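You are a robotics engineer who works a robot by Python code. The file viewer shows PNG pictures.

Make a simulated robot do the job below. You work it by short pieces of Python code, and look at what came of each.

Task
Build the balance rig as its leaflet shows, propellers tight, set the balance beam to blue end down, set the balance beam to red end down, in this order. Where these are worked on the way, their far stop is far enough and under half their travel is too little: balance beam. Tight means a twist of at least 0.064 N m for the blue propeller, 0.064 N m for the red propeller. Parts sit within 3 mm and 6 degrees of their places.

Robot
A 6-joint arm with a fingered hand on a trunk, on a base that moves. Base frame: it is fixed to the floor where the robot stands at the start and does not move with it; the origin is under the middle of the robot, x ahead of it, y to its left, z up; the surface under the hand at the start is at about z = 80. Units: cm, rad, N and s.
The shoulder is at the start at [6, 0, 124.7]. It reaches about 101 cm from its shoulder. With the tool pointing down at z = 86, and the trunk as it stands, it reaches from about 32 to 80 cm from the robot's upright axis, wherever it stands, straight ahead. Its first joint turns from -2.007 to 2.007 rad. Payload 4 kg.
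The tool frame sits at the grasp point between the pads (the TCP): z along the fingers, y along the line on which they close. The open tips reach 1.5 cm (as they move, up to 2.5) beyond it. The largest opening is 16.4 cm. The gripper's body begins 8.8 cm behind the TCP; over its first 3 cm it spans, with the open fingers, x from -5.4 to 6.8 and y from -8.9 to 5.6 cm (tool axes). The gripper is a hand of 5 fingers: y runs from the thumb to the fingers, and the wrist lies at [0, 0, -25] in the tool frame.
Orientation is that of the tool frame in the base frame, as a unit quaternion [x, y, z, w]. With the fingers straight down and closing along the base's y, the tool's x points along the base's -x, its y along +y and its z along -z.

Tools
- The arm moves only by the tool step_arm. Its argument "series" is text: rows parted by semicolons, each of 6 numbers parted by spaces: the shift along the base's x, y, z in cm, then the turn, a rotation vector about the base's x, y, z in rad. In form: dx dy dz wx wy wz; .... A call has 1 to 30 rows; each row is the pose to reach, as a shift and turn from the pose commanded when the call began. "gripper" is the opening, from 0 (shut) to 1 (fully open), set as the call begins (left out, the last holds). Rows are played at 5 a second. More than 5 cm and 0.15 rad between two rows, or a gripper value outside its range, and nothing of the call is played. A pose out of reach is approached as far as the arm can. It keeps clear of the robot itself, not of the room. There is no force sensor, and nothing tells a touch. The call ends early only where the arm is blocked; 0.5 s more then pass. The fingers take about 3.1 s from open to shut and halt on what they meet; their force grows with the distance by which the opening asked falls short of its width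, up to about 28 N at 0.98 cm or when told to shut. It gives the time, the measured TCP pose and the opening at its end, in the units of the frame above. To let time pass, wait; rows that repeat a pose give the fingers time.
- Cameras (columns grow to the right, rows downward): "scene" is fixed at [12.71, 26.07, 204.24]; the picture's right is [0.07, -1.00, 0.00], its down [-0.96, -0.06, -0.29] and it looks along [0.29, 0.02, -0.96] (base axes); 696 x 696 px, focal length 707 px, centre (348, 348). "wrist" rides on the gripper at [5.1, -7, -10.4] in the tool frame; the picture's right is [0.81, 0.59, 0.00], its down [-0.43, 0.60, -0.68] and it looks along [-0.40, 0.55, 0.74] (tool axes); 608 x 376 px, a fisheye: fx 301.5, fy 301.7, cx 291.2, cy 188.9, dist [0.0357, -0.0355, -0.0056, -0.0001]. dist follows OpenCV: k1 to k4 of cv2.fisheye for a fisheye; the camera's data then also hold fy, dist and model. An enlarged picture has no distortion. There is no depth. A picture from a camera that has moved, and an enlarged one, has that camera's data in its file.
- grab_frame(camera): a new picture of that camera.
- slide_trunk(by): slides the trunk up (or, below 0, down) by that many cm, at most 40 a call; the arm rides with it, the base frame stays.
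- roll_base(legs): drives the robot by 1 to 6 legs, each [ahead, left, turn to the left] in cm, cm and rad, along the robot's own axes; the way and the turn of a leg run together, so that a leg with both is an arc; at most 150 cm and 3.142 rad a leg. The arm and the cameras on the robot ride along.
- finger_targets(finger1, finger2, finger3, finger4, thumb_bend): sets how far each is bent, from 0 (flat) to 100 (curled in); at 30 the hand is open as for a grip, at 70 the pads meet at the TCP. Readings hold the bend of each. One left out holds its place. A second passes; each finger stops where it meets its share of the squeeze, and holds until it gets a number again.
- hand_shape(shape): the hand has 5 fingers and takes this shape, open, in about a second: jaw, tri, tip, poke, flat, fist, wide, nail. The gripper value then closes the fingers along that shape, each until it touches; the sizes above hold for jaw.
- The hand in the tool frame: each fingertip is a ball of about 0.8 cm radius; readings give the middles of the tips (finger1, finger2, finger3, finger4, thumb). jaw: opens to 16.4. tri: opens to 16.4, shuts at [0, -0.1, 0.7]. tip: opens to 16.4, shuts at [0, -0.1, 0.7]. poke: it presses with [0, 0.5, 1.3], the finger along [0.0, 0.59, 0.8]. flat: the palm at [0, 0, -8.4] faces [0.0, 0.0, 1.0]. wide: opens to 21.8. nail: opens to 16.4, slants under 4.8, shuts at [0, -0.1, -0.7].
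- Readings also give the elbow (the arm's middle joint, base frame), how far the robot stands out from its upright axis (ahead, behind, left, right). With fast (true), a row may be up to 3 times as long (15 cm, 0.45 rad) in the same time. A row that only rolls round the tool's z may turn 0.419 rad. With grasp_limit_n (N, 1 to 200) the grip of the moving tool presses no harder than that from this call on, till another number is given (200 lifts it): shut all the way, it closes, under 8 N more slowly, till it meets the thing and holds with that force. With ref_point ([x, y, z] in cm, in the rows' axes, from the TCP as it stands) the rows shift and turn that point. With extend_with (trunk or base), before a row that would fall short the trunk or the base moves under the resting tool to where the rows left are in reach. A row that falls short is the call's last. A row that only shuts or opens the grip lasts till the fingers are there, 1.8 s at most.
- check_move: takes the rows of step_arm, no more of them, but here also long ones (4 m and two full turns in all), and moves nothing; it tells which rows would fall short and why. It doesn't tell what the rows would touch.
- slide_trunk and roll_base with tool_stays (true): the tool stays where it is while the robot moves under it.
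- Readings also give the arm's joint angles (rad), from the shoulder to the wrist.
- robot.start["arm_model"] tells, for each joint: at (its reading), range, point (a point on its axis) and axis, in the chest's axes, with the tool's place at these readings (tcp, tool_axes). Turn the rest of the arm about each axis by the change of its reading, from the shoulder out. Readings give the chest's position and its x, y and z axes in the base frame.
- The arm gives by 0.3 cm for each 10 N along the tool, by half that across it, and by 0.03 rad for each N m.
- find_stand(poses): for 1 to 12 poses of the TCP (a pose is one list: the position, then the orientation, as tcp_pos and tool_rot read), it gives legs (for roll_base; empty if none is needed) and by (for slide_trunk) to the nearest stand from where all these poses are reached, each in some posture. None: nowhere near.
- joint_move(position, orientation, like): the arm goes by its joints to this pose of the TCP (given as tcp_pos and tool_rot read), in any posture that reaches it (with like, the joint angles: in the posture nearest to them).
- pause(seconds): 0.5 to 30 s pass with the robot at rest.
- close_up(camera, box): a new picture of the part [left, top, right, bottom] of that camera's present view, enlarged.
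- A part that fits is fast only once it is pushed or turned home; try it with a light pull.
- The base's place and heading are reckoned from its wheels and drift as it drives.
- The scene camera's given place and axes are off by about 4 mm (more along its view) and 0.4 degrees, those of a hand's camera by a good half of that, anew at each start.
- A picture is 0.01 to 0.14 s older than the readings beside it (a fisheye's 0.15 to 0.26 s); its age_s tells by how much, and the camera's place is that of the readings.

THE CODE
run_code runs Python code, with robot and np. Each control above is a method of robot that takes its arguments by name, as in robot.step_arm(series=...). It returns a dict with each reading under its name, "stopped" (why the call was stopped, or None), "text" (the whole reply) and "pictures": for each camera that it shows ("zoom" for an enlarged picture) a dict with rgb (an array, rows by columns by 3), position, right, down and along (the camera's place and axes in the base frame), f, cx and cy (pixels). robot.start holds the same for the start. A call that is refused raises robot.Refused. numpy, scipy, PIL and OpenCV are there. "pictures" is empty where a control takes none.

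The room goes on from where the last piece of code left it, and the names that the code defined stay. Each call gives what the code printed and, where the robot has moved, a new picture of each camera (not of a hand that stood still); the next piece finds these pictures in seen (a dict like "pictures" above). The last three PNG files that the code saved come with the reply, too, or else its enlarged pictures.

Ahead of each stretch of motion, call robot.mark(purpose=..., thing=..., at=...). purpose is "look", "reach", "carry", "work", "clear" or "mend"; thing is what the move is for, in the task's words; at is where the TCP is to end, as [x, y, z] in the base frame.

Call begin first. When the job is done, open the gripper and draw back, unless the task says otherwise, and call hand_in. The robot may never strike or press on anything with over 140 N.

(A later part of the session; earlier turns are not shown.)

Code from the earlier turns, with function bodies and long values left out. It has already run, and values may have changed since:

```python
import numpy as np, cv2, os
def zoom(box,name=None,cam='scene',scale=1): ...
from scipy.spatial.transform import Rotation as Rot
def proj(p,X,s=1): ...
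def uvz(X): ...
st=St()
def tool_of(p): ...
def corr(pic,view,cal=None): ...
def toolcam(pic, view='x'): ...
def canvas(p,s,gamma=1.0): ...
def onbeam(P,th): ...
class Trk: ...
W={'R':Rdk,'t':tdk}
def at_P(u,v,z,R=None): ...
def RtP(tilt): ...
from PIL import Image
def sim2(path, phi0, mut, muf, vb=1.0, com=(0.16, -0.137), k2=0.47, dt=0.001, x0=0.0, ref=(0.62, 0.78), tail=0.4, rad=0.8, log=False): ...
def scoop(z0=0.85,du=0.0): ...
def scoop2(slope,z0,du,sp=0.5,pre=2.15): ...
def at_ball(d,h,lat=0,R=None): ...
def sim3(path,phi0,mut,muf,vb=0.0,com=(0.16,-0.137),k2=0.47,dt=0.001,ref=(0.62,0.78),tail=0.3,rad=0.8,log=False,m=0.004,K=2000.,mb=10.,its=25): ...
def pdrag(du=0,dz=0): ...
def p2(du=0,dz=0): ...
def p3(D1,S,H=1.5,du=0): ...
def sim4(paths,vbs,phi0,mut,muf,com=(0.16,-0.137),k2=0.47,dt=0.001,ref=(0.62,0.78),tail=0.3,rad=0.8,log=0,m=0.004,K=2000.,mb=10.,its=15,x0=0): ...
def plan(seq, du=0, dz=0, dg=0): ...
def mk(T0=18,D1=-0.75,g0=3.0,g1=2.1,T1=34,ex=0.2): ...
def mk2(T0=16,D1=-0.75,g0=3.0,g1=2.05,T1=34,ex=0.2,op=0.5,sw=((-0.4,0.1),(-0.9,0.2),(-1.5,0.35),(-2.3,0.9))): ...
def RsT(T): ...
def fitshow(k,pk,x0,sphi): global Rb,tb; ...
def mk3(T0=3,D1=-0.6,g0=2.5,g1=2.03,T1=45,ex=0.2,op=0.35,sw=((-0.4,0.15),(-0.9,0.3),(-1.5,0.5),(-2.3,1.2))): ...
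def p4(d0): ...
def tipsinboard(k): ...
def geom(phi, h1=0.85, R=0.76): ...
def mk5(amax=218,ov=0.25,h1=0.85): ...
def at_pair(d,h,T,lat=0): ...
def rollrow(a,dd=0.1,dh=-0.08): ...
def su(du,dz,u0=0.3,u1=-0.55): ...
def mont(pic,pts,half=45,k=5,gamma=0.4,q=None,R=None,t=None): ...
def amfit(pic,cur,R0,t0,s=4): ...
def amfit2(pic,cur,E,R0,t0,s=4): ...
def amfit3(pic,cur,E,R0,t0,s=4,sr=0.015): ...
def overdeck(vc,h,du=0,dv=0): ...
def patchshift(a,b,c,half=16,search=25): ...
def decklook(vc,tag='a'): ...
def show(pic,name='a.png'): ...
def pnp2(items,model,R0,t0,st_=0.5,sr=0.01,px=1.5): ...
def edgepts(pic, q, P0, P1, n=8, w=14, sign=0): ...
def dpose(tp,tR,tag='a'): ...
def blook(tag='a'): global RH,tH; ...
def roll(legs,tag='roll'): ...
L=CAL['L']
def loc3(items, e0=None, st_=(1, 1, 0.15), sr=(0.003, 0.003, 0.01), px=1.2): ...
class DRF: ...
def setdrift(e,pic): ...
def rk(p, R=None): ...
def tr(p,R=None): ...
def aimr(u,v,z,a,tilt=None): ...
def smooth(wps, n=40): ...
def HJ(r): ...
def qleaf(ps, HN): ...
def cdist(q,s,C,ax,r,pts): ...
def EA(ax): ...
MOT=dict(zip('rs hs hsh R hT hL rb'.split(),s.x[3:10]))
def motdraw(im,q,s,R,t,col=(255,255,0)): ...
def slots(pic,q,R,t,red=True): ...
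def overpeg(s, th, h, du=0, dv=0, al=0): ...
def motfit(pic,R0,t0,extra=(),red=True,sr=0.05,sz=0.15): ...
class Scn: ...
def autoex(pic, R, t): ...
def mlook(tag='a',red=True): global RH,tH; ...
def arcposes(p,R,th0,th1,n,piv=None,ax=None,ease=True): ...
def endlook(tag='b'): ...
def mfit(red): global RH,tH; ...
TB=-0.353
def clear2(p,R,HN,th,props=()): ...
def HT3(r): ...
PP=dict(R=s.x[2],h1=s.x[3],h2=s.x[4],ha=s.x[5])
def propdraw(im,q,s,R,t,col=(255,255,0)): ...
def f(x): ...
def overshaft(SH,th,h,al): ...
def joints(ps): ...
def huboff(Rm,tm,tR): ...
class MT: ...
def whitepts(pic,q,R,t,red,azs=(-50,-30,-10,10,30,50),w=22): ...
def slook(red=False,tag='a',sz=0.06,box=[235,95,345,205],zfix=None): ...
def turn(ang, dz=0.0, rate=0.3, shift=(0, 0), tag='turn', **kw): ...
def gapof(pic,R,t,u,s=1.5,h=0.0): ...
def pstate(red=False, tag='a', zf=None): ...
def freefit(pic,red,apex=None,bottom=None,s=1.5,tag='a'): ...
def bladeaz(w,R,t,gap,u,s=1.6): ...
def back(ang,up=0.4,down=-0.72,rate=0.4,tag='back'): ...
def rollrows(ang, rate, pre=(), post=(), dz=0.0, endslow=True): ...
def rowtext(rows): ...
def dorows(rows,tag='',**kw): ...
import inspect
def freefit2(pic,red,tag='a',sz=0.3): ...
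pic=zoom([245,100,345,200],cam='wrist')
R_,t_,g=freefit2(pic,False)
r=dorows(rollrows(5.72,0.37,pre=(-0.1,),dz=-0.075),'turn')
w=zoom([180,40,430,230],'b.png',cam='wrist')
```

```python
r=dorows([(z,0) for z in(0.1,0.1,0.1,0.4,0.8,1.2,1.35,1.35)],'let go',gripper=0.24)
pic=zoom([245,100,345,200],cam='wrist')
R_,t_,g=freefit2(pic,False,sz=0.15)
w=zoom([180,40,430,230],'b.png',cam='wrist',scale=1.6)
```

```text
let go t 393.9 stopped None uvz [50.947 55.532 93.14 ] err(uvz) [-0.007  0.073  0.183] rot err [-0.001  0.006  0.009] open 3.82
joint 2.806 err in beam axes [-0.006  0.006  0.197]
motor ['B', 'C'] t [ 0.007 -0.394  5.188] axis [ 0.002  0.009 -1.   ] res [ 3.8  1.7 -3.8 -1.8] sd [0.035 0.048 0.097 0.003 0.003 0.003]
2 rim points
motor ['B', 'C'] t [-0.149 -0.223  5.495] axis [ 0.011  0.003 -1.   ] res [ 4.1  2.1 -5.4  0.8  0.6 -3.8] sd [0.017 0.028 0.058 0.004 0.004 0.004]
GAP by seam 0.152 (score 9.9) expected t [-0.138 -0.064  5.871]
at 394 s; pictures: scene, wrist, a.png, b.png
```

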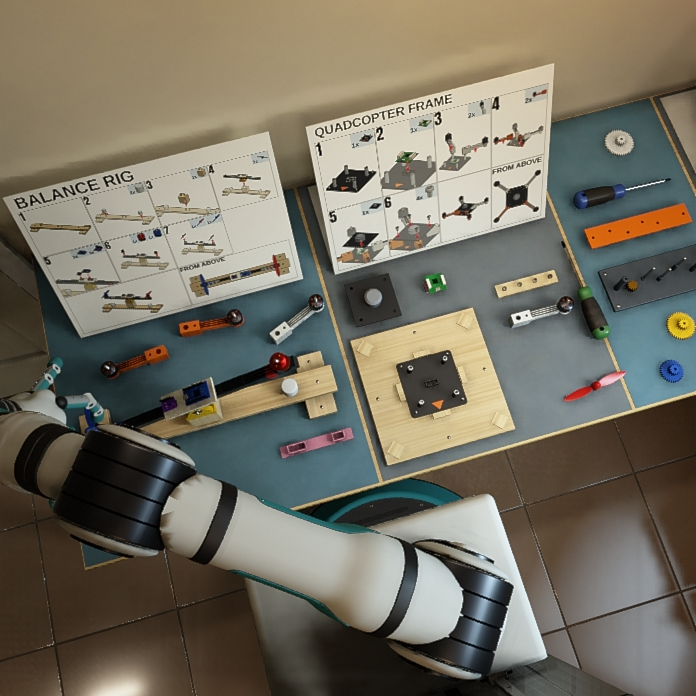

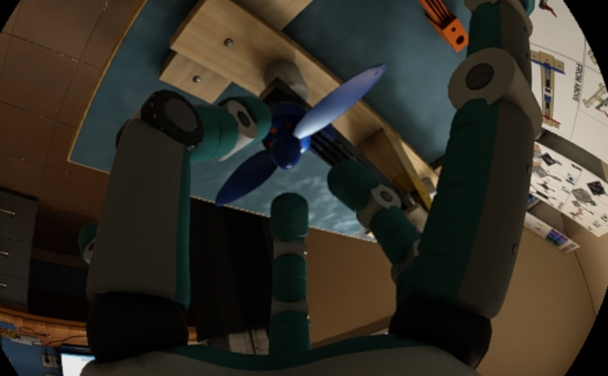

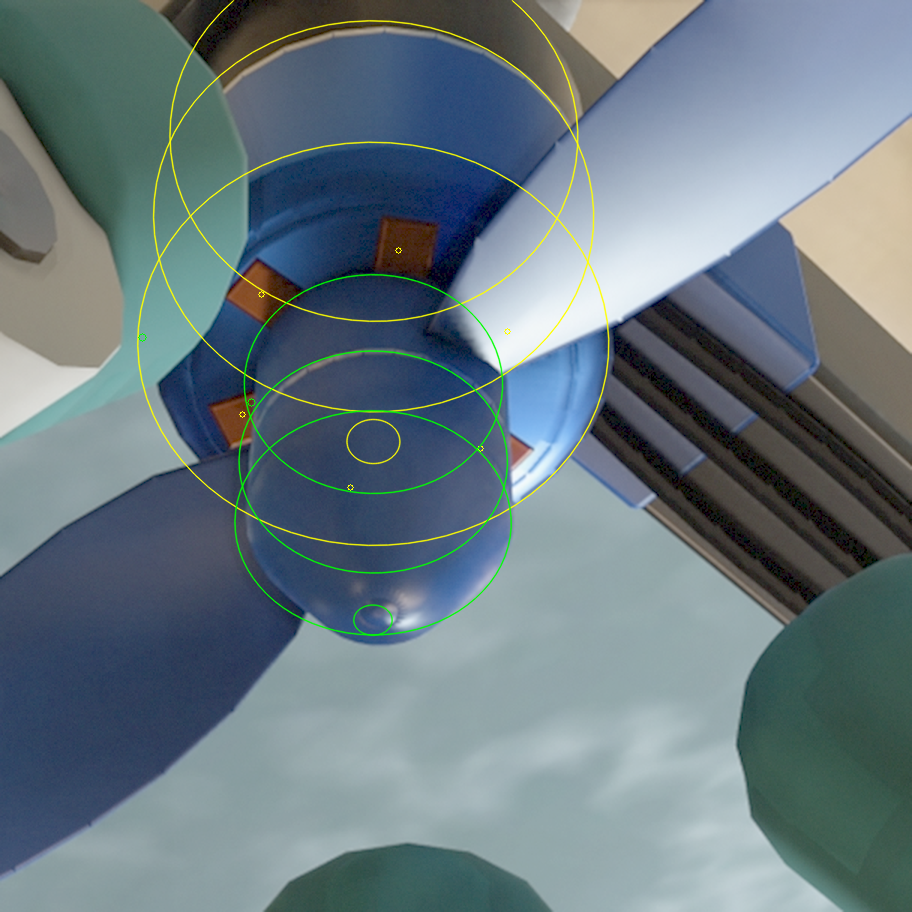

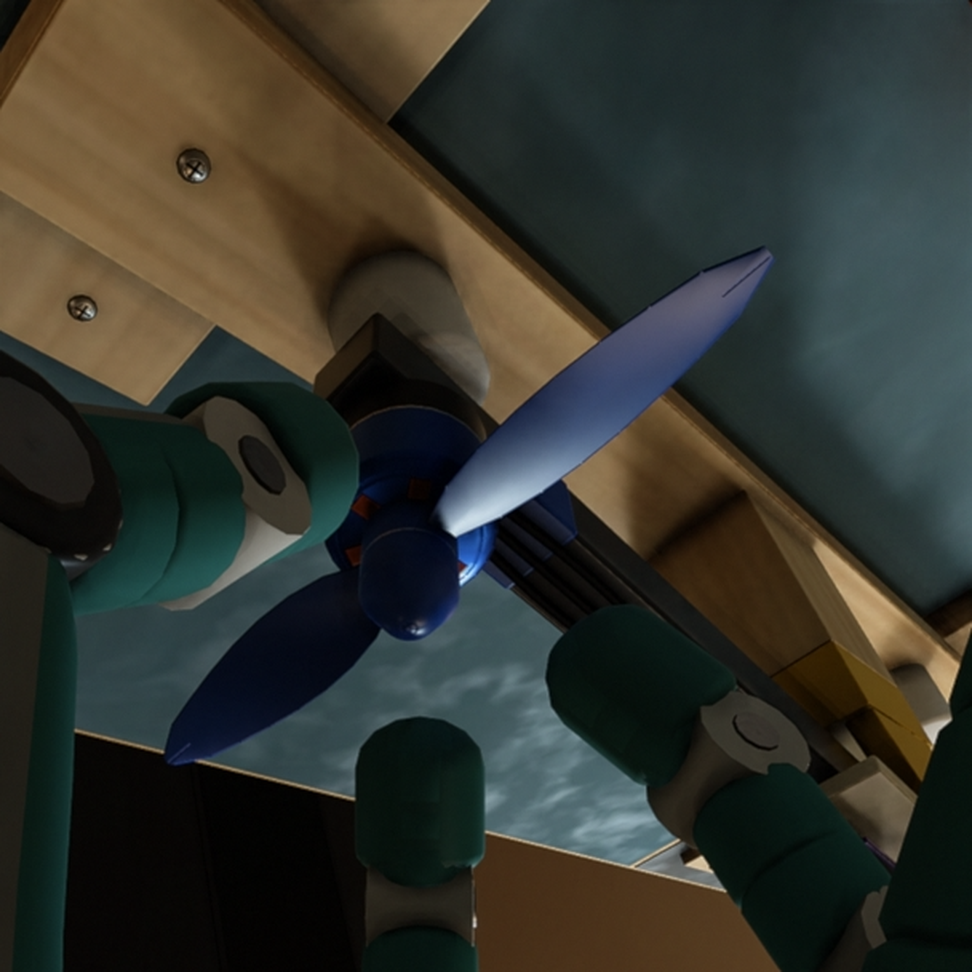

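```python
w=zoom([180,40,430,230],cam='wrist')
tp,tR=tool_of(w); R0,t0=tR.inv()*MT.R,np.array([-0.12,-0.07,5.75])
bladeaz(w,R0,t0,0.14,(770,252),1.6)
r=dorows(rollrows(-3.68,0.39,post=(-0.45,-0.95,-1.25)),'back',gripper=0.2)
r=dorows([(0,0)]*2,'grip',gripper=0.0); print(r['fingertips'])
w0=zoom([180,40,430,230],'a.png',cam='wrist')
```

```text
tip r 6.259292656367991 delta deg -9.364086506388606 on motor 12.614641456605803
back t 397.4 stopped None uvz [50.906 55.238 91.94 ] err(uvz) [-0.048  0.212  0.156] rot err [-0.     0.002  0.006] open 3.39
joint -0.864 err in beam axes [-0.048  0.145  0.22 ]
grip t 399.3 stopped None uvz [50.886 55.299 91.89 ] err(uvz) [-0.069  0.273  0.106] rot err [0.002 0.002 0.006] open 1.14
joint -0.864 err in beam axes [-0.069  0.219  0.194]
[[10.16, -3.3, -0.16], [0.66, 1.16, 0.58], [-0.64, 1.04, 0.56], [-10.05, -3.27, -0.17], [0.05, -1.25, 0.61]]
at 399 s; pictures: scene, wrist, a.png
```

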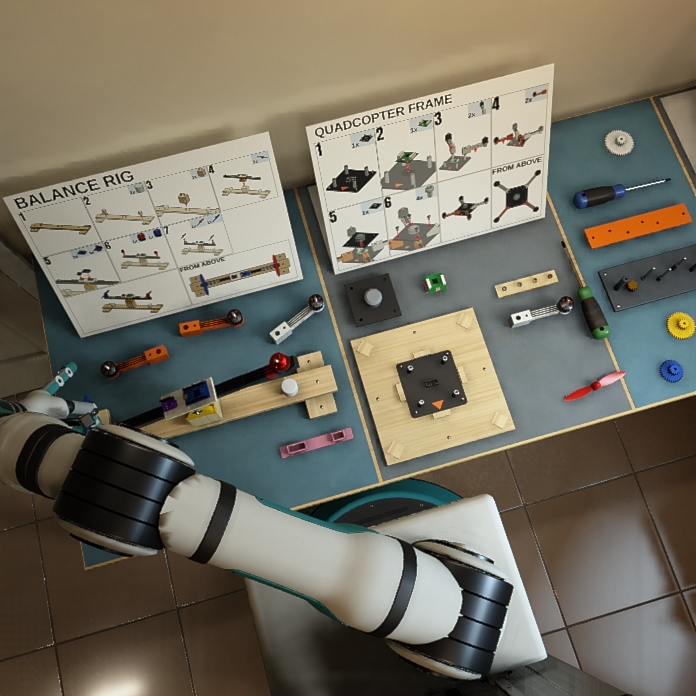

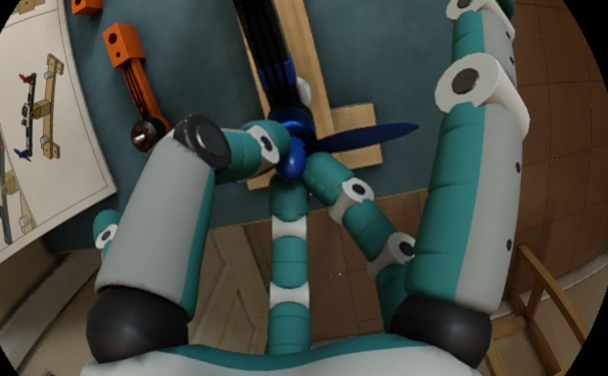

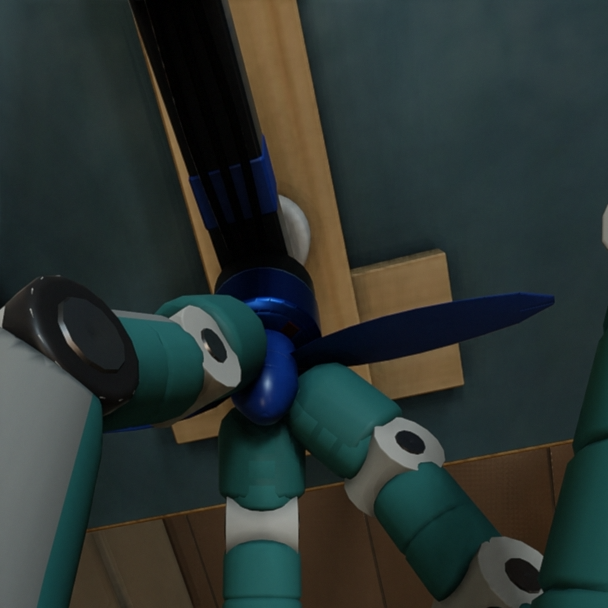

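```python
def delta(red,save=None,z=1.37):
    w=zoom([180,40,430,230],save,cam='wrist'); q=toolcam(w); g=cv2.GaussianBlur(w['rgb'].astype(np.float32),(0,0),1.0)
    f=np.clip(((g[...,0]-g[...,1]*1.35)/(g[...,0]+g[...,1]+10)) if red else ((g[...,2]-g[...,1])/(g[...,2]+g[...,1]+10)-0.045),0,0.05)/0.05
    ds=np.radians(np.arange(-40,60,0.25)); rs=np.arange(4.6,6.1,0.05)
    P=np.stack([np.outer(np.cos(ds),rs),np.outer(np.sin(ds),rs),np.full((len(ds),len(rs)),z)],-1); uv=proj(q,P.reshape(-1,3)).reshape(len(ds),len(rs),2).astype(np.float32)
    s=cv2.remap(f,uv[...,0],uv[...,1],cv2.INTER_LINEAR).mean(1); i=np.convolve(s,np.ones(21)/21,'same').argmax(); m=np.abs(ds-ds[i])<np.radians(9)
    d=np.degrees((s[m]*ds[m]).sum()/s[m].sum()); print('delta %.1f (peak %.2f)'%(d,s[i])); return d,s[i]
def tighten(parts,red,d0=None,lim=4.0):
    if d0 is None: d0,_=delta(red)
    for a in parts:
        r=dorows(rollrows(a,0.35 if a>1 else 0.22,dz=-0.08*a/6.283),'turn'); d,pk=delta(red,'a.png')
        if abs(d-d0)>lim or pk<0.6 or r['stopped']: print('LAG',d0-d); break
    return d
d0,_=delta(False)
st.p=st.p
d=tighten([2.4,0.64,0.64],False,d0)
```

```text
delta 18.0 (peak 1.00)
turn t 401.5 stopped None uvz [50.788 55.026 91.95 ] err(uvz) [-0.166  0.01   0.195] rot err [-0.001  0.004  0.004] open 1.15
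joint 1.536 err in beam axes [-0.166 -0.058  0.186]
delta 15.7 (peak 1.00)
turn t 402.8 stopped None uvz [50.783 55.219 91.92 ] err(uvz) [-0.172  0.206  0.173] rot err [-0.001 -0.     0.003] open 1.12
joint 2.18 err in beam axes [-0.172  0.134  0.233]
delta 18.7 (peak 1.00)
turn t 404.2 stopped None uvz [50.776 55.2   91.92 ] err(uvz) [-0.179  0.19   0.18 ] rot err [0.002 0.007 0.001] open 1.19
joint 2.813 err in beam axes [-0.178  0.116  0.235]
delta 17.8 (peak 1.00)
at 404 s; pictures: scene, wrist, a.png
```

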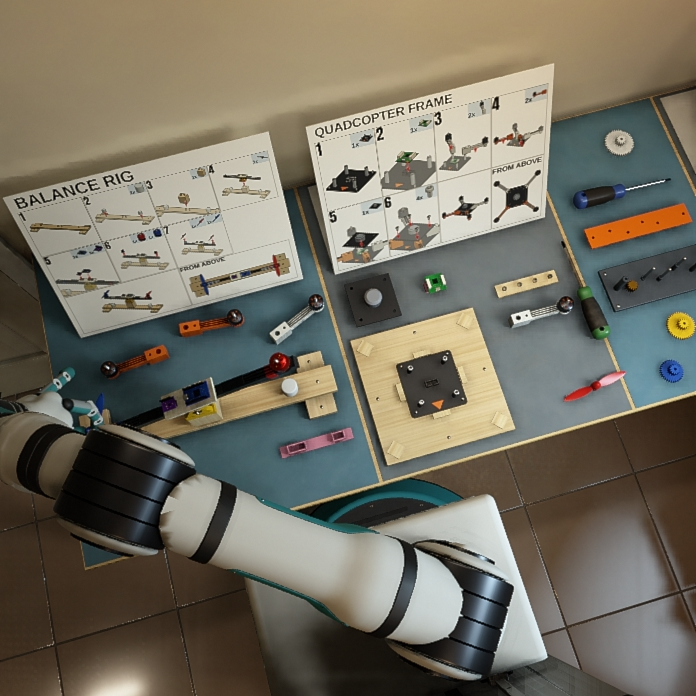

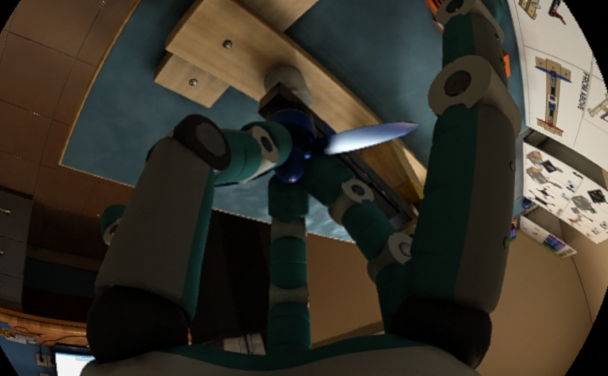

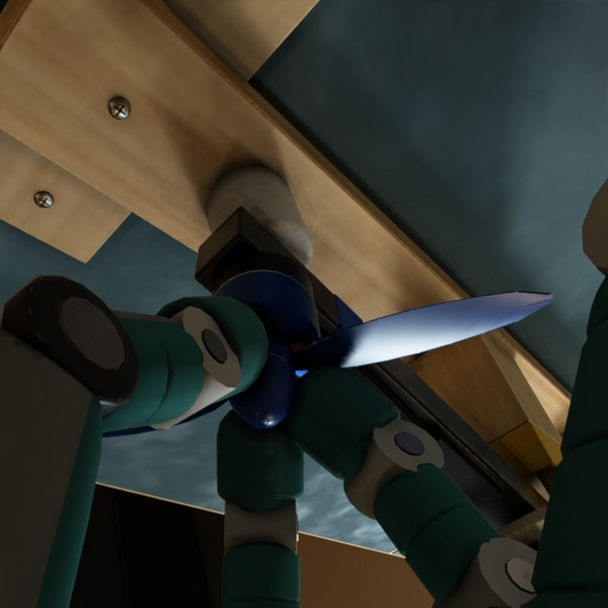

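```python
r=dorows([(z,0) for z in(0.1,0.1,0.1,0.4,0.8,1.2,1.35,1.35)],'let go',gripper=0.24)
pic=zoom([245,100,345,200],cam='wrist')
R_,t_,g=freefit2(pic,False,sz=0.06)
Image.fromarray(canvas(zoom([265,115,315,165],cam='wrist'),1.5,0.45)).save('b.png')
```

```text
let go t 407.2 stopped None uvz [50.902 55.463 93.14 ] err(uvz) [-0.052 -0.014  0.133] rot err [0.004 0.009 0.002] open 3.94
joint 2.806 err in beam axes [-0.052 -0.059  0.121]
motor ['B', 'C'] t [-0.017 -0.143  5.708] axis [-0.001  0.004 -1.   ] res [ 1.9 -2.3 -1.8  2.2] sd [0.02  0.027 0.055 0.003 0.003 0.003]
2 rim points
motor ['B', 'C'] t [-0.074 -0.096  5.773] axis [ 0.007 -0.    -1.   ] res [ 1.6 -1.2 -2.8  3.4  0.1 -2.7] sd [0.013 0.021 0.044 0.004 0.003 0.004]
GAP by seam 0.112 (score 21.6) expected t [-0.178 -0.163  5.799]
at 407 s; pictures: scene, wrist, a.png, b.png
```

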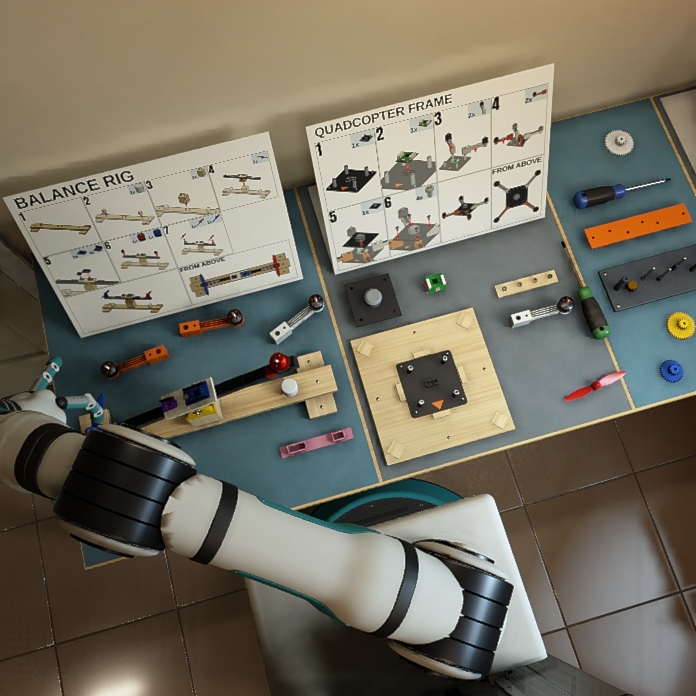

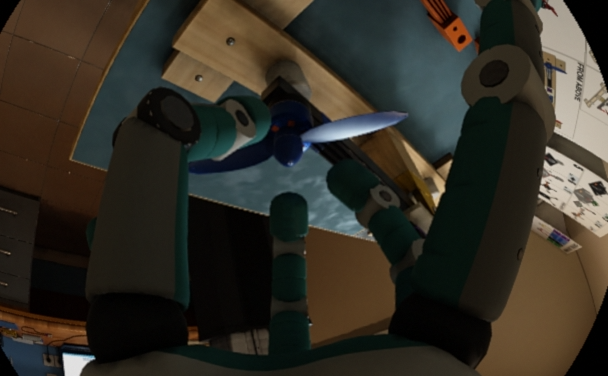

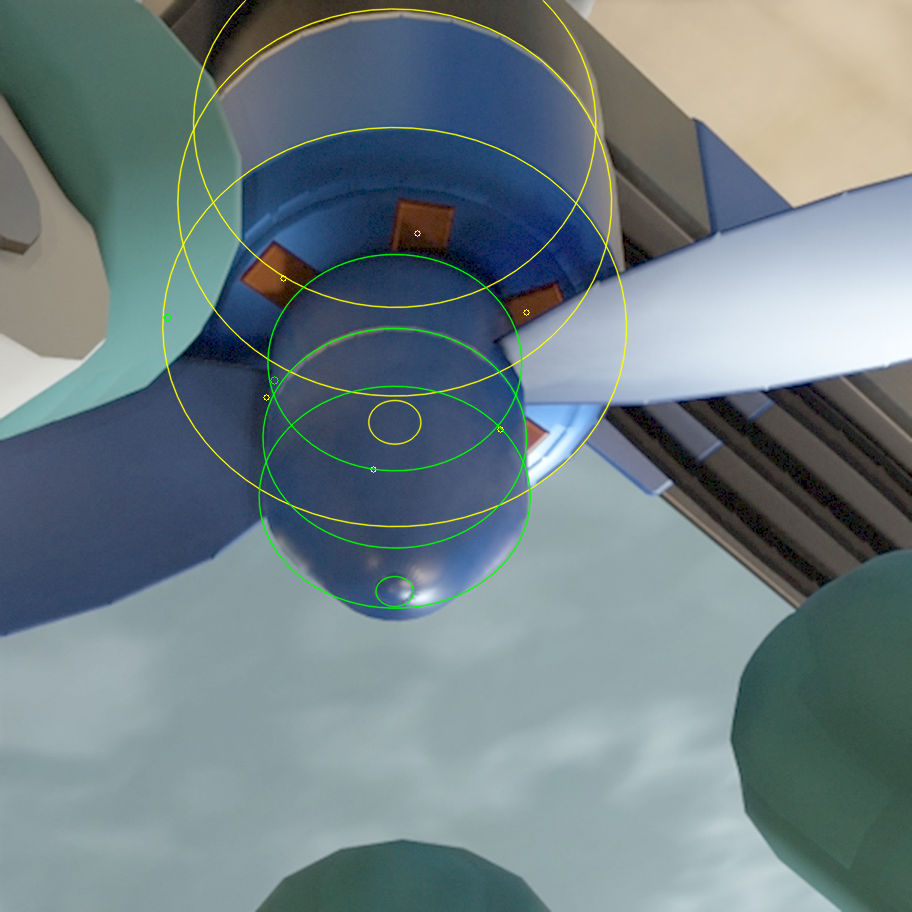

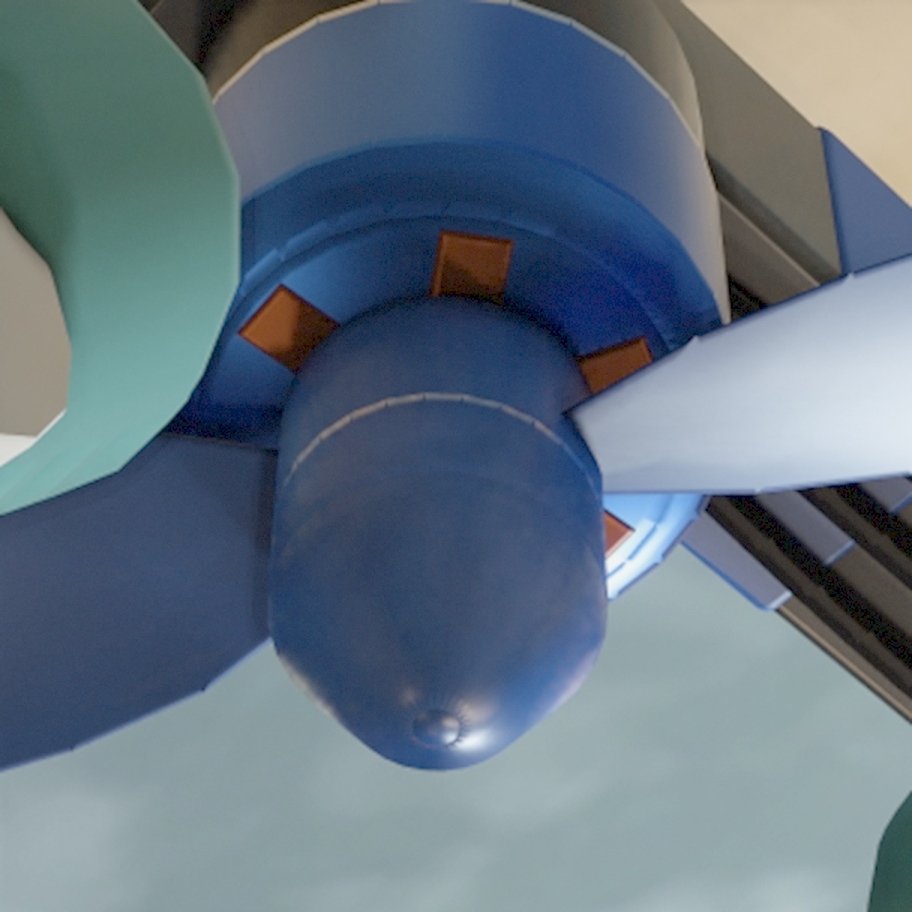

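```python
r=dorows(rollrows(-3.19,0.39,post=(-0.45,-0.95,-1.3)),'back',gripper=0.2)
r=dorows([(0,0)]*2,'grip',gripper=0.0); print(r['fingertips'])
d0,_=delta(False,'b.png')
d=tighten([1.27,0.64,0.64,0.64],False,d0)
```

```text
back t 410.5 stopped None uvz [50.97 55.12 91.81] err(uvz) [0.016 0.093 0.023] rot err [-0.007  0.007  0.01 ] open 3.18
joint -0.377 err in beam axes [0.016 0.079 0.054]
grip t 412.0 stopped None uvz [50.974 55.161 91.79 ] err(uvz) [0.02  0.134 0.003] rot err [-0.007  0.007  0.01 ] open 1.06
joint -0.377 err in beam axes [0.02  0.124 0.049]
[[11.2, -3.68, -1.04], [0.67, 1.14, 0.71], [-0.76, 0.87, 0.57], [-10.94, -3.62, -0.92], [0.05, -1.42, 0.61]]
delta 20.1 (peak 1.00)
turn t 413.7 stopped None uvz [51.095 54.725 91.96 ] err(uvz) [ 0.14  -0.296  0.188] rot err [-0.008  0.009  0.006] open 0.97
joint 0.888 err in beam axes [ 0.14  -0.343  0.074]
delta -13.9 (peak 1.00)
LAG 34.044808888271405
at 414 s; pictures: scene, wrist, b.png, a.png
```

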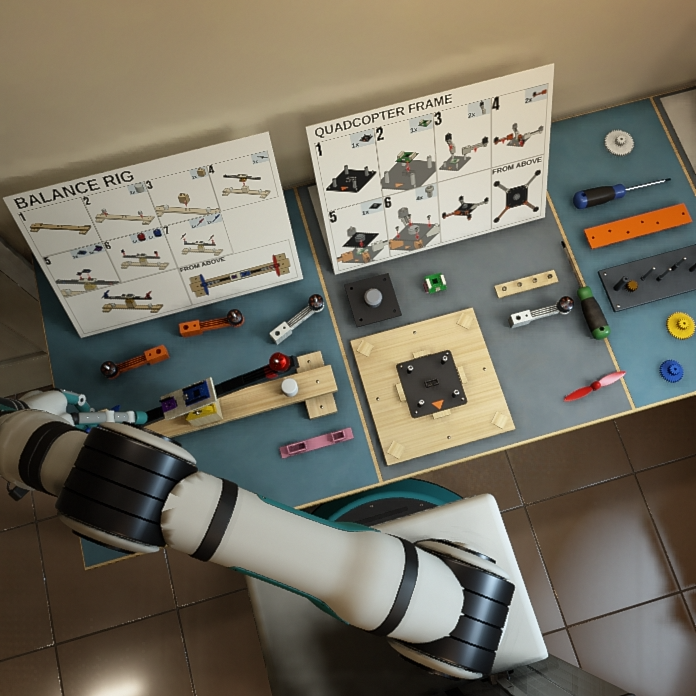

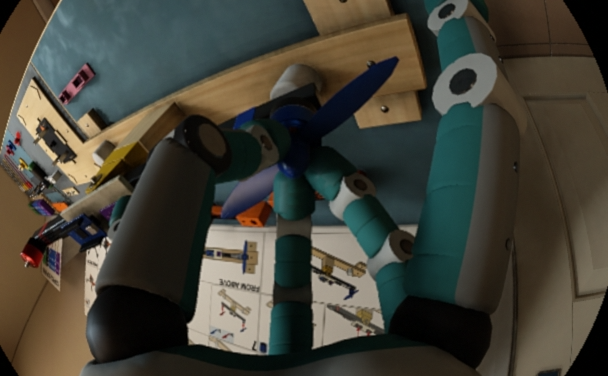

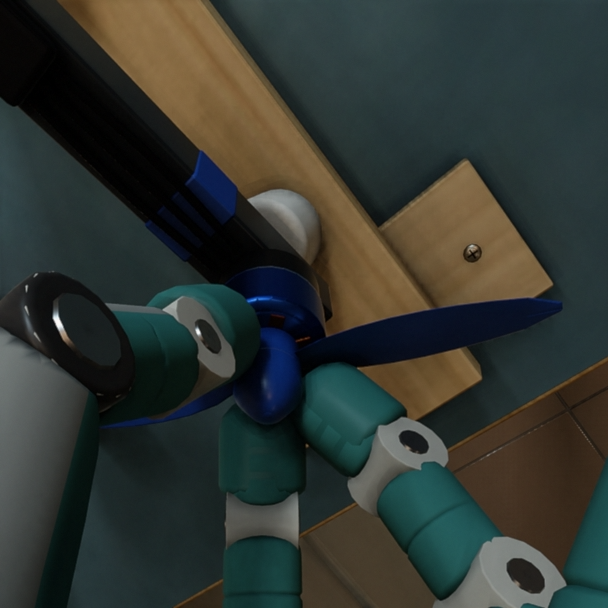

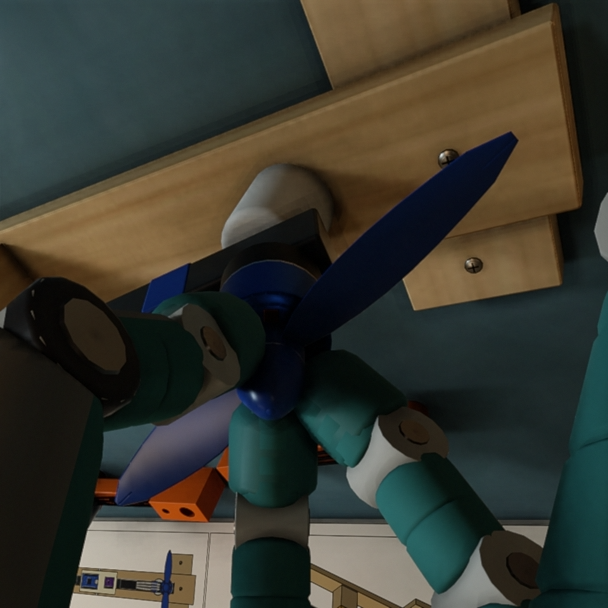

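```python
print({k:st.last[k] for k in('fingertips','bend','opening','joint angles')})
Image.fromarray(canvas(zoom([245,100,345,200],cam='wrist'),1.5,0.45)).save('a.png')
Image.fromarray(canvas(zoom([200,40,420,240],cam='wrist'),1.5,0.55)).save('b.png')
```

```text
{'fingertips': [[9.04, -2.91, 0.44], [1.01, 0.84, 0.72], [-0.24, 0.76, 0.53], [-8.89, -2.94, 0.47], [-0.05, -1.32, 0.59]], 'bend': [25.0, 67.0, 71.0, 27.0, 67.0], 'opening': 0.97, 'joint angles': [-0.934, 1.019, 0.0, 1.293, -0.225, 1.14, 0.888]}
at 414 s; pictures: a.png, b.png
```

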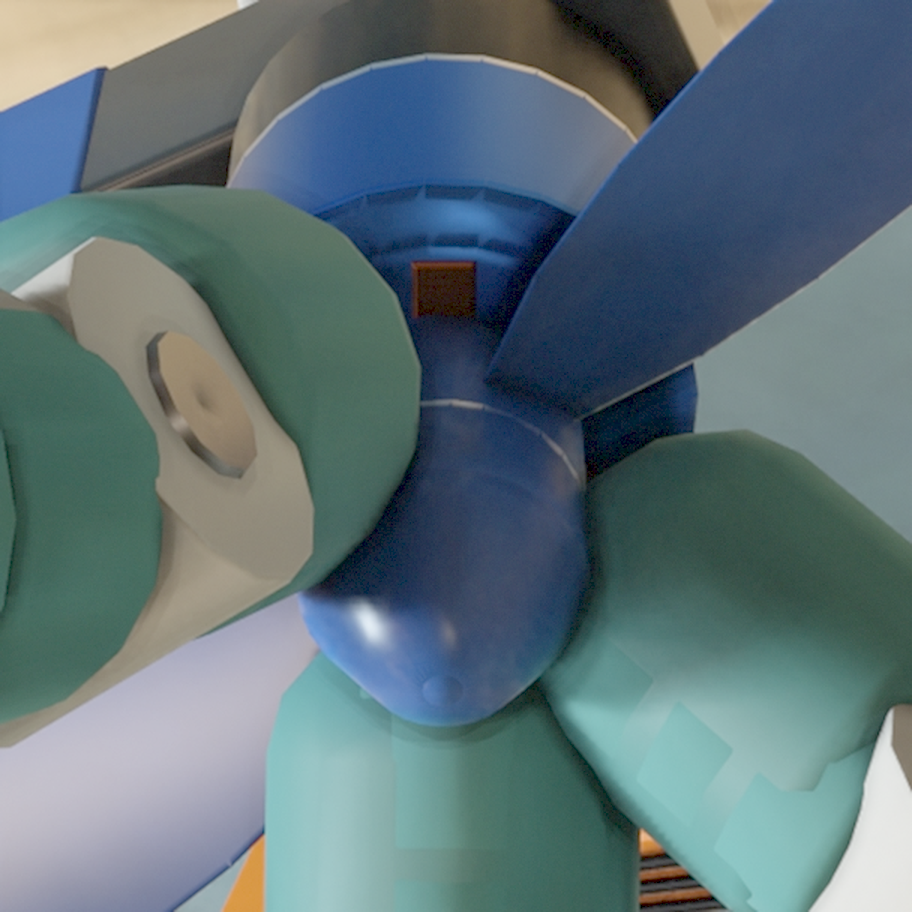

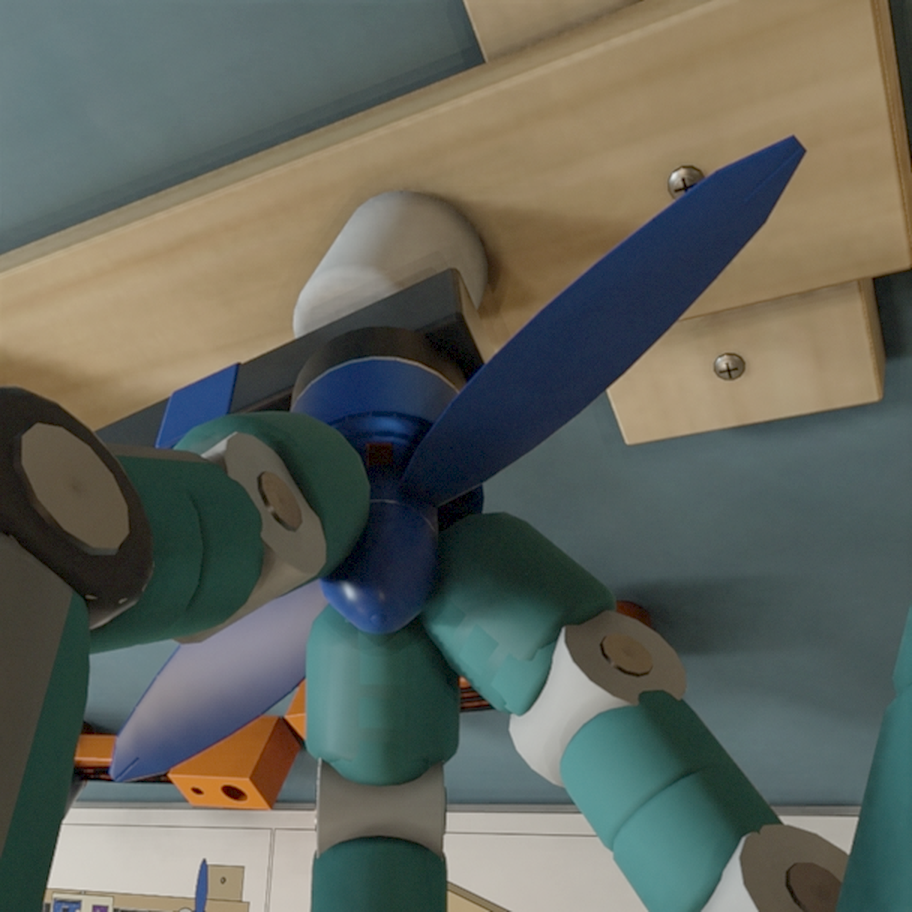

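```python
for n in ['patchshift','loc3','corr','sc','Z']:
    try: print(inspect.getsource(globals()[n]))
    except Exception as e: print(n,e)
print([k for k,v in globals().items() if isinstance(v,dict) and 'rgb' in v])
print(list(L.keys()) if isinstance(L,dict) else L)
print('tool x in beam axes',W['R'].inv().apply(st.R.apply([1,0,0.])))
for tag,p,R,r in st.log[-22:]:
    print(tag,r['joint angles'][-1],W['R'].inv().apply(np.array(r['tcp_pos'])-p).round(2),r['joint angles'][:6])
```

```text
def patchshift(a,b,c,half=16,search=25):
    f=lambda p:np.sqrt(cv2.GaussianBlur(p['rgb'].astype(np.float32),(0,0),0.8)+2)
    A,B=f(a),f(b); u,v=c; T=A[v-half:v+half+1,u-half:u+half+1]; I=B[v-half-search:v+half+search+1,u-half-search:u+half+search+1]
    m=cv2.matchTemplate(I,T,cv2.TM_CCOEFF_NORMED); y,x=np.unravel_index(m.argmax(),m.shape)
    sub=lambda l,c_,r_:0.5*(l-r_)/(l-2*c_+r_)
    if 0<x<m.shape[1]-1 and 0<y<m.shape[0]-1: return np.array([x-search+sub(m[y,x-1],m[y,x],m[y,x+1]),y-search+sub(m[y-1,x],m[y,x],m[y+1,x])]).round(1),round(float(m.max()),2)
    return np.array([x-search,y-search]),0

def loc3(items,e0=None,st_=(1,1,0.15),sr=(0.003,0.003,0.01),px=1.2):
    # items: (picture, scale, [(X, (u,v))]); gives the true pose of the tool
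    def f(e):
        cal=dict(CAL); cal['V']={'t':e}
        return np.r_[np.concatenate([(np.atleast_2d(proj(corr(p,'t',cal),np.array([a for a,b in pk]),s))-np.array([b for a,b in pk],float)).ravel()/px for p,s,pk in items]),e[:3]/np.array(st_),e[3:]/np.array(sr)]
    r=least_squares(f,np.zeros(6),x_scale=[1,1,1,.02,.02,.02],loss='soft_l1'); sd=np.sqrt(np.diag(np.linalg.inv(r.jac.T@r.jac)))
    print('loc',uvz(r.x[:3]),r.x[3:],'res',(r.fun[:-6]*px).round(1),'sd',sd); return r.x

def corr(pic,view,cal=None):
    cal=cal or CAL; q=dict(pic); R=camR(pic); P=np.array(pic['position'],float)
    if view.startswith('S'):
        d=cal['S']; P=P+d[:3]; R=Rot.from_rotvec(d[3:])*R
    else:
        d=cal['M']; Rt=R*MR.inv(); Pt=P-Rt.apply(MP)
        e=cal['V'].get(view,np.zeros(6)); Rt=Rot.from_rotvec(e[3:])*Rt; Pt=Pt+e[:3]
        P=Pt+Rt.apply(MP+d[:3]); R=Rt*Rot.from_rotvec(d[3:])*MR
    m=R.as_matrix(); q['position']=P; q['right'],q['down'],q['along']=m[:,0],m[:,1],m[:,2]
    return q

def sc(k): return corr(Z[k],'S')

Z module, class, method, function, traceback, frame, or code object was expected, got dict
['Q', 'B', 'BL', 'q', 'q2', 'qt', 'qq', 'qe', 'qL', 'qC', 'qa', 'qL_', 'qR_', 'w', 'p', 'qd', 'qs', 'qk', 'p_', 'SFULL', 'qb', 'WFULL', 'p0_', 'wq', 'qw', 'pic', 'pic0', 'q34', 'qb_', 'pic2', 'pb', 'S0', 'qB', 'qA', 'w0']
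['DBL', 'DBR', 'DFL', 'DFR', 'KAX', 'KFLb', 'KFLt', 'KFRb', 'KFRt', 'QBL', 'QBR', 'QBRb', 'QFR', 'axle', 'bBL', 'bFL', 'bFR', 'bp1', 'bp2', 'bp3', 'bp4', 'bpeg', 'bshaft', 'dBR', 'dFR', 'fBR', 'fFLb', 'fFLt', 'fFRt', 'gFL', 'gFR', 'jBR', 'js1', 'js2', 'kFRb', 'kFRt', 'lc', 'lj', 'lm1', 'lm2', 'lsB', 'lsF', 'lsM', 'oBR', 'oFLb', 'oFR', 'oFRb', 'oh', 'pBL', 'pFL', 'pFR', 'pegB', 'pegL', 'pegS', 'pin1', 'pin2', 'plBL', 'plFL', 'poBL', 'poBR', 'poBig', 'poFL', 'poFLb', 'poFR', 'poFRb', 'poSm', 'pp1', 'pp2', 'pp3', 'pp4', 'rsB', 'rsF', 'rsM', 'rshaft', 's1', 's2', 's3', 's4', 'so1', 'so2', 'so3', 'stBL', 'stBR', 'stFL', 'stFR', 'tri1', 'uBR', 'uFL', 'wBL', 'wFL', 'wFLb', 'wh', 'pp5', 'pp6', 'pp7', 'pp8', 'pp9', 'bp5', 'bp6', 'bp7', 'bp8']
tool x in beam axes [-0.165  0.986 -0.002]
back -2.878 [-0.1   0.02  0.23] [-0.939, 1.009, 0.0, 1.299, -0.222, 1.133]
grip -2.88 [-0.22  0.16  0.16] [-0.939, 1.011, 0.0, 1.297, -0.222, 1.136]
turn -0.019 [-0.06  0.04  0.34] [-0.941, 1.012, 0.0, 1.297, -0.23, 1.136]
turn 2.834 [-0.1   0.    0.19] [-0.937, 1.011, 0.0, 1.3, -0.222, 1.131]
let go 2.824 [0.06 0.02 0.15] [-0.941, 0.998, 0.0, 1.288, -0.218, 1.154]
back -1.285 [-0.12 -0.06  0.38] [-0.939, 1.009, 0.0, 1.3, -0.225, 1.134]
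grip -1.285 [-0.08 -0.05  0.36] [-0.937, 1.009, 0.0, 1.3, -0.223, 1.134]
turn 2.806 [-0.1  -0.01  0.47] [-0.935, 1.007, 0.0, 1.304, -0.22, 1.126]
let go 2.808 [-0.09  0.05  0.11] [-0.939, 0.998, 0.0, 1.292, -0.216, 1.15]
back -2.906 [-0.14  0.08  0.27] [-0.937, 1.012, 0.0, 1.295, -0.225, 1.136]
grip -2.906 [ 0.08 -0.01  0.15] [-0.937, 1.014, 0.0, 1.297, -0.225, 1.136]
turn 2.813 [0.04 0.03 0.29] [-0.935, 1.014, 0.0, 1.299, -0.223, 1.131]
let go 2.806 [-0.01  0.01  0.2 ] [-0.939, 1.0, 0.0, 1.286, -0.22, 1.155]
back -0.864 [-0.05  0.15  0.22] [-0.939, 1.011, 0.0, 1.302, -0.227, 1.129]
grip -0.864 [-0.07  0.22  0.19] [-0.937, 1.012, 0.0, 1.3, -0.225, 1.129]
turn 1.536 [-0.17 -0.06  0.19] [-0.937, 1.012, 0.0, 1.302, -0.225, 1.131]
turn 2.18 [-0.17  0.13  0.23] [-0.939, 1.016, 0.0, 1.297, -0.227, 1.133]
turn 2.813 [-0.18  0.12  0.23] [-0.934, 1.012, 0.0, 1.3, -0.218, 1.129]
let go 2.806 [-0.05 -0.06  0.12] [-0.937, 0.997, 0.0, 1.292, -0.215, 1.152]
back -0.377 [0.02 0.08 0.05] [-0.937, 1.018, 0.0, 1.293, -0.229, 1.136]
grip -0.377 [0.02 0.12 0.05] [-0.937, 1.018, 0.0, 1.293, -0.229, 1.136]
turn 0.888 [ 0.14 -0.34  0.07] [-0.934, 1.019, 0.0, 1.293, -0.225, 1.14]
at 414 s; pictures: none, as the robot has not moved
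```

```python
for k in ['s1','s2','s3','s4','plBL','plFL','fBR','fFRt','fFLt']: print(k,uvz(L[k]))
p=zoom([240,330,360,450]); q=corr(p,'S'); im=canvas(p,1.5,0.8)
for k in L:
    u=proj(q,L[k],1.5)
    if k in('s1','s2','s3','s4','fBR','fFRt','fFLt','fFLb','plBL','plFL'): cv2.circle(im,(int(round(u[0])),int(round(u[1]))),4,(255,0,0),1)
u=proj(q,onbeam([0,-16.816,0.85+3.44],TB),1.5); cv2.circle(im,(int(round(u[0])),int(round(u[1]))),4,(0,255,0),1)
Image.fromarray(im).save('a.png')
```

```text
s1 [ 58.673 -29.481  81.296]
s2 [ 58.668 -26.489  81.294]
s3 [ 58.653 -23.499  81.293]
s4 [ 58.638 -20.485  81.29 ]
plBL [52.735 60.46  82.747]
plFL [48.112 60.519 82.608]
fBR [56.258 15.534 81.271]
fFRt [44.806 15.534 81.262]
fFLt [44.767 20.485 81.257]
at 414 s; pictures: a.png
```

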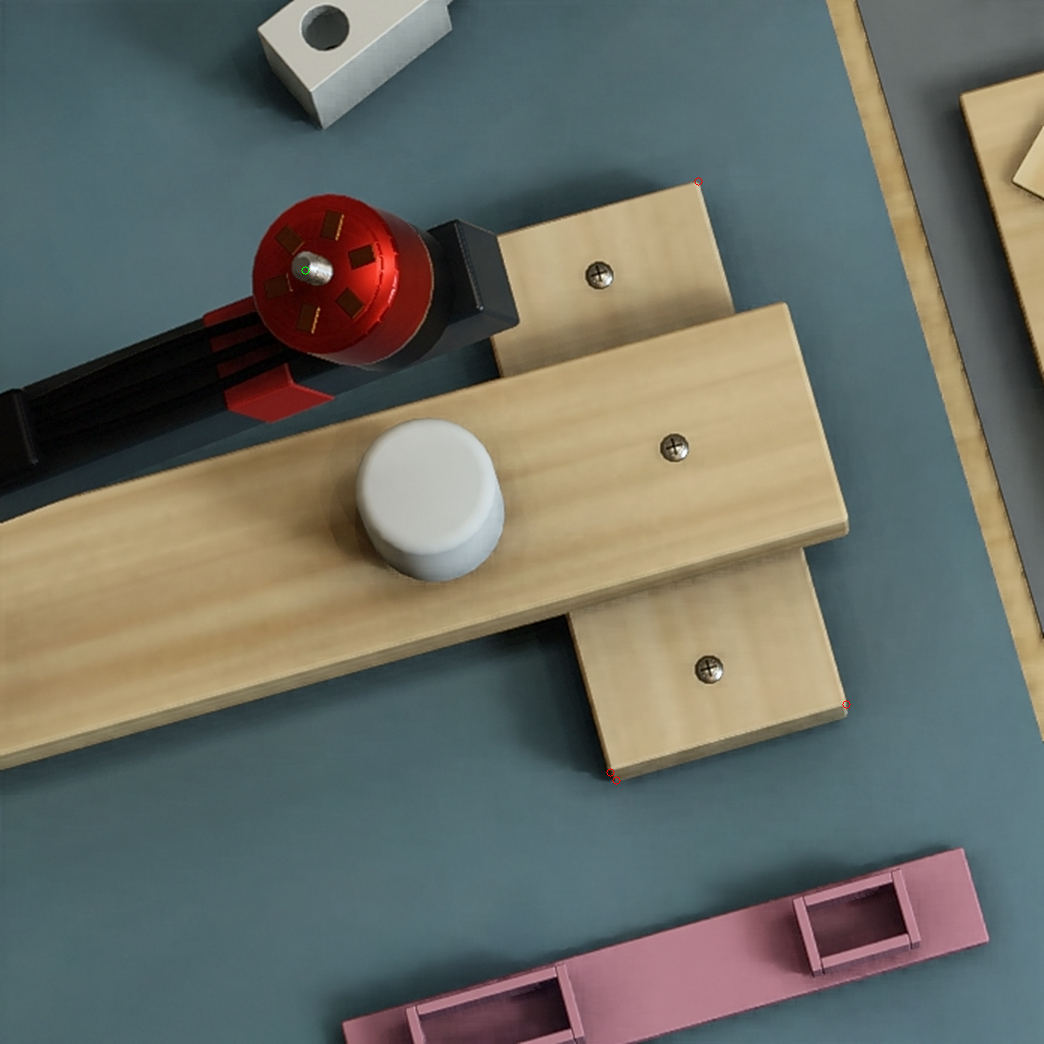

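```python
dA,_=delta(False)
r=dorows([(0,0),(0,0),(0,0.05),(0,0.11),(0,0.17),(0,0.2),(0,0.2)],'final twist',gripper=0.0,grasp_limit_n=20); print(r['fingertips'],r['bend'])
dB,_=delta(False,'a.png'); print('hand turned 11.5 deg, lag grew by',dA-dB)
Image.fromarray(canvas(zoom([245,100,345,200],cam='wrist'),1.5,0.45)).save('b.png')
```

```text
delta -13.9 (peak 1.00)
final twist t 415.6 stopped None uvz [51.057 54.856 91.94 ] err(uvz) [ 0.102 -0.166  0.168] rot err [-0.011  0.005  0.008] open 0.93
joint 1.094 err in beam axes [ 0.102 -0.214  0.101]
[[8.9, -2.92, 0.46], [0.89, 0.89, 0.78], [-0.43, 0.91, 0.55], [-8.89, -2.94, 0.47], [-0.05, -1.32, 0.59]] [27.0, 68.0, 70.0, 27.0, 67.0]
delta -25.3 (peak 1.00)
hand turned 11.5 deg, lag grew by 11.38069927551706
at 416 s; pictures: scene, wrist, a.png, b.png
```

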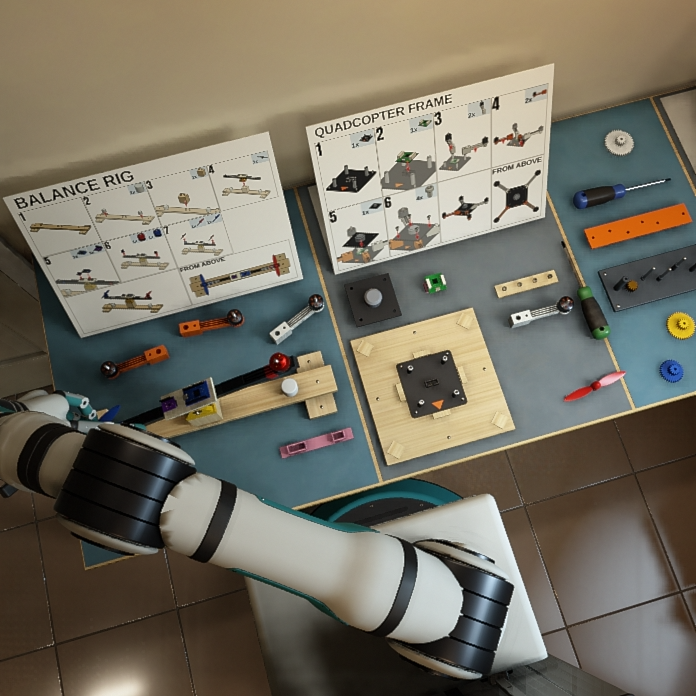

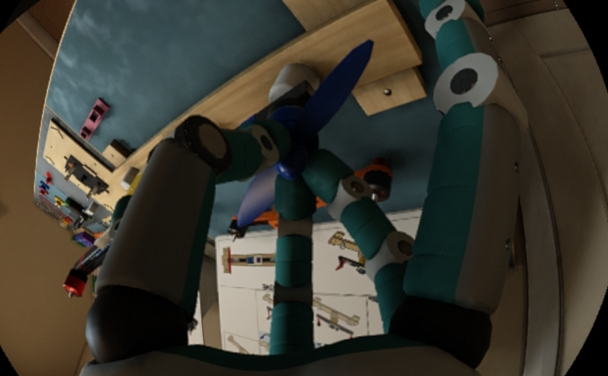

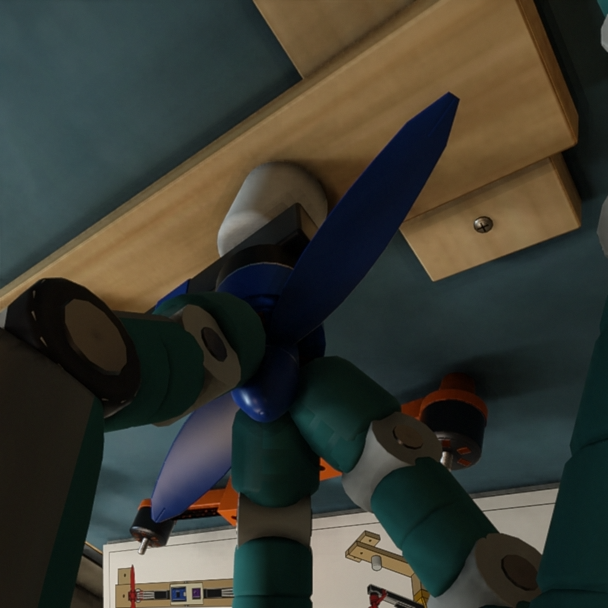

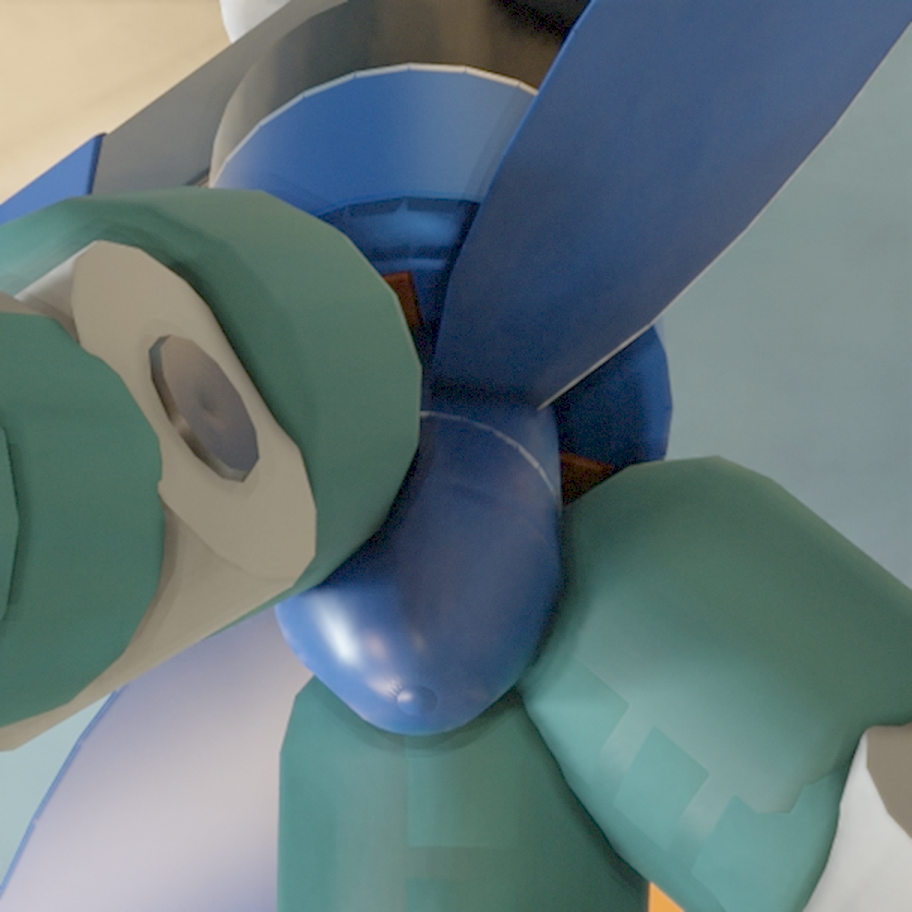

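```python
pA=zoom([245,100,345,200],cam='wrist'); wA=zoom([180,40,430,230],cam='wrist')
r=dorows([(0,0.05),(0,0.11),(0,0.16),(0,0.18),(0,0.18)],'twist'); print(r['fingertips'],r['bend'])
dC,_=delta(False,'a.png'); print('hand turned 10.3 deg, lag grew by',dB-dC)
pB=zoom([245,100,345,200],cam='wrist')
Image.fromarray(canvas(pB,1.5,0.45)).save('b.png')
```

```text
twist t 417.1 stopped None uvz [50.995 55.366 92.08 ] err(uvz) [0.04  0.345 0.308] rot err [-0.005  0.007  0.017] open 1.01
joint 1.264 err in beam axes [0.04  0.217 0.409]
[[8.9, -2.92, 0.46], [0.5, 0.87, 0.63], [-0.38, 1.02, 0.62], [-8.89, -2.94, 0.47], [-0.03, -1.4, 0.65]] [27.0, 69.0, 69.0, 27.0, 67.0]
delta -36.1 (peak 1.00)
hand turned 10.3 deg, lag grew by 10.78679527852552
at 417 s; pictures: scene, wrist, a.png, b.png
```

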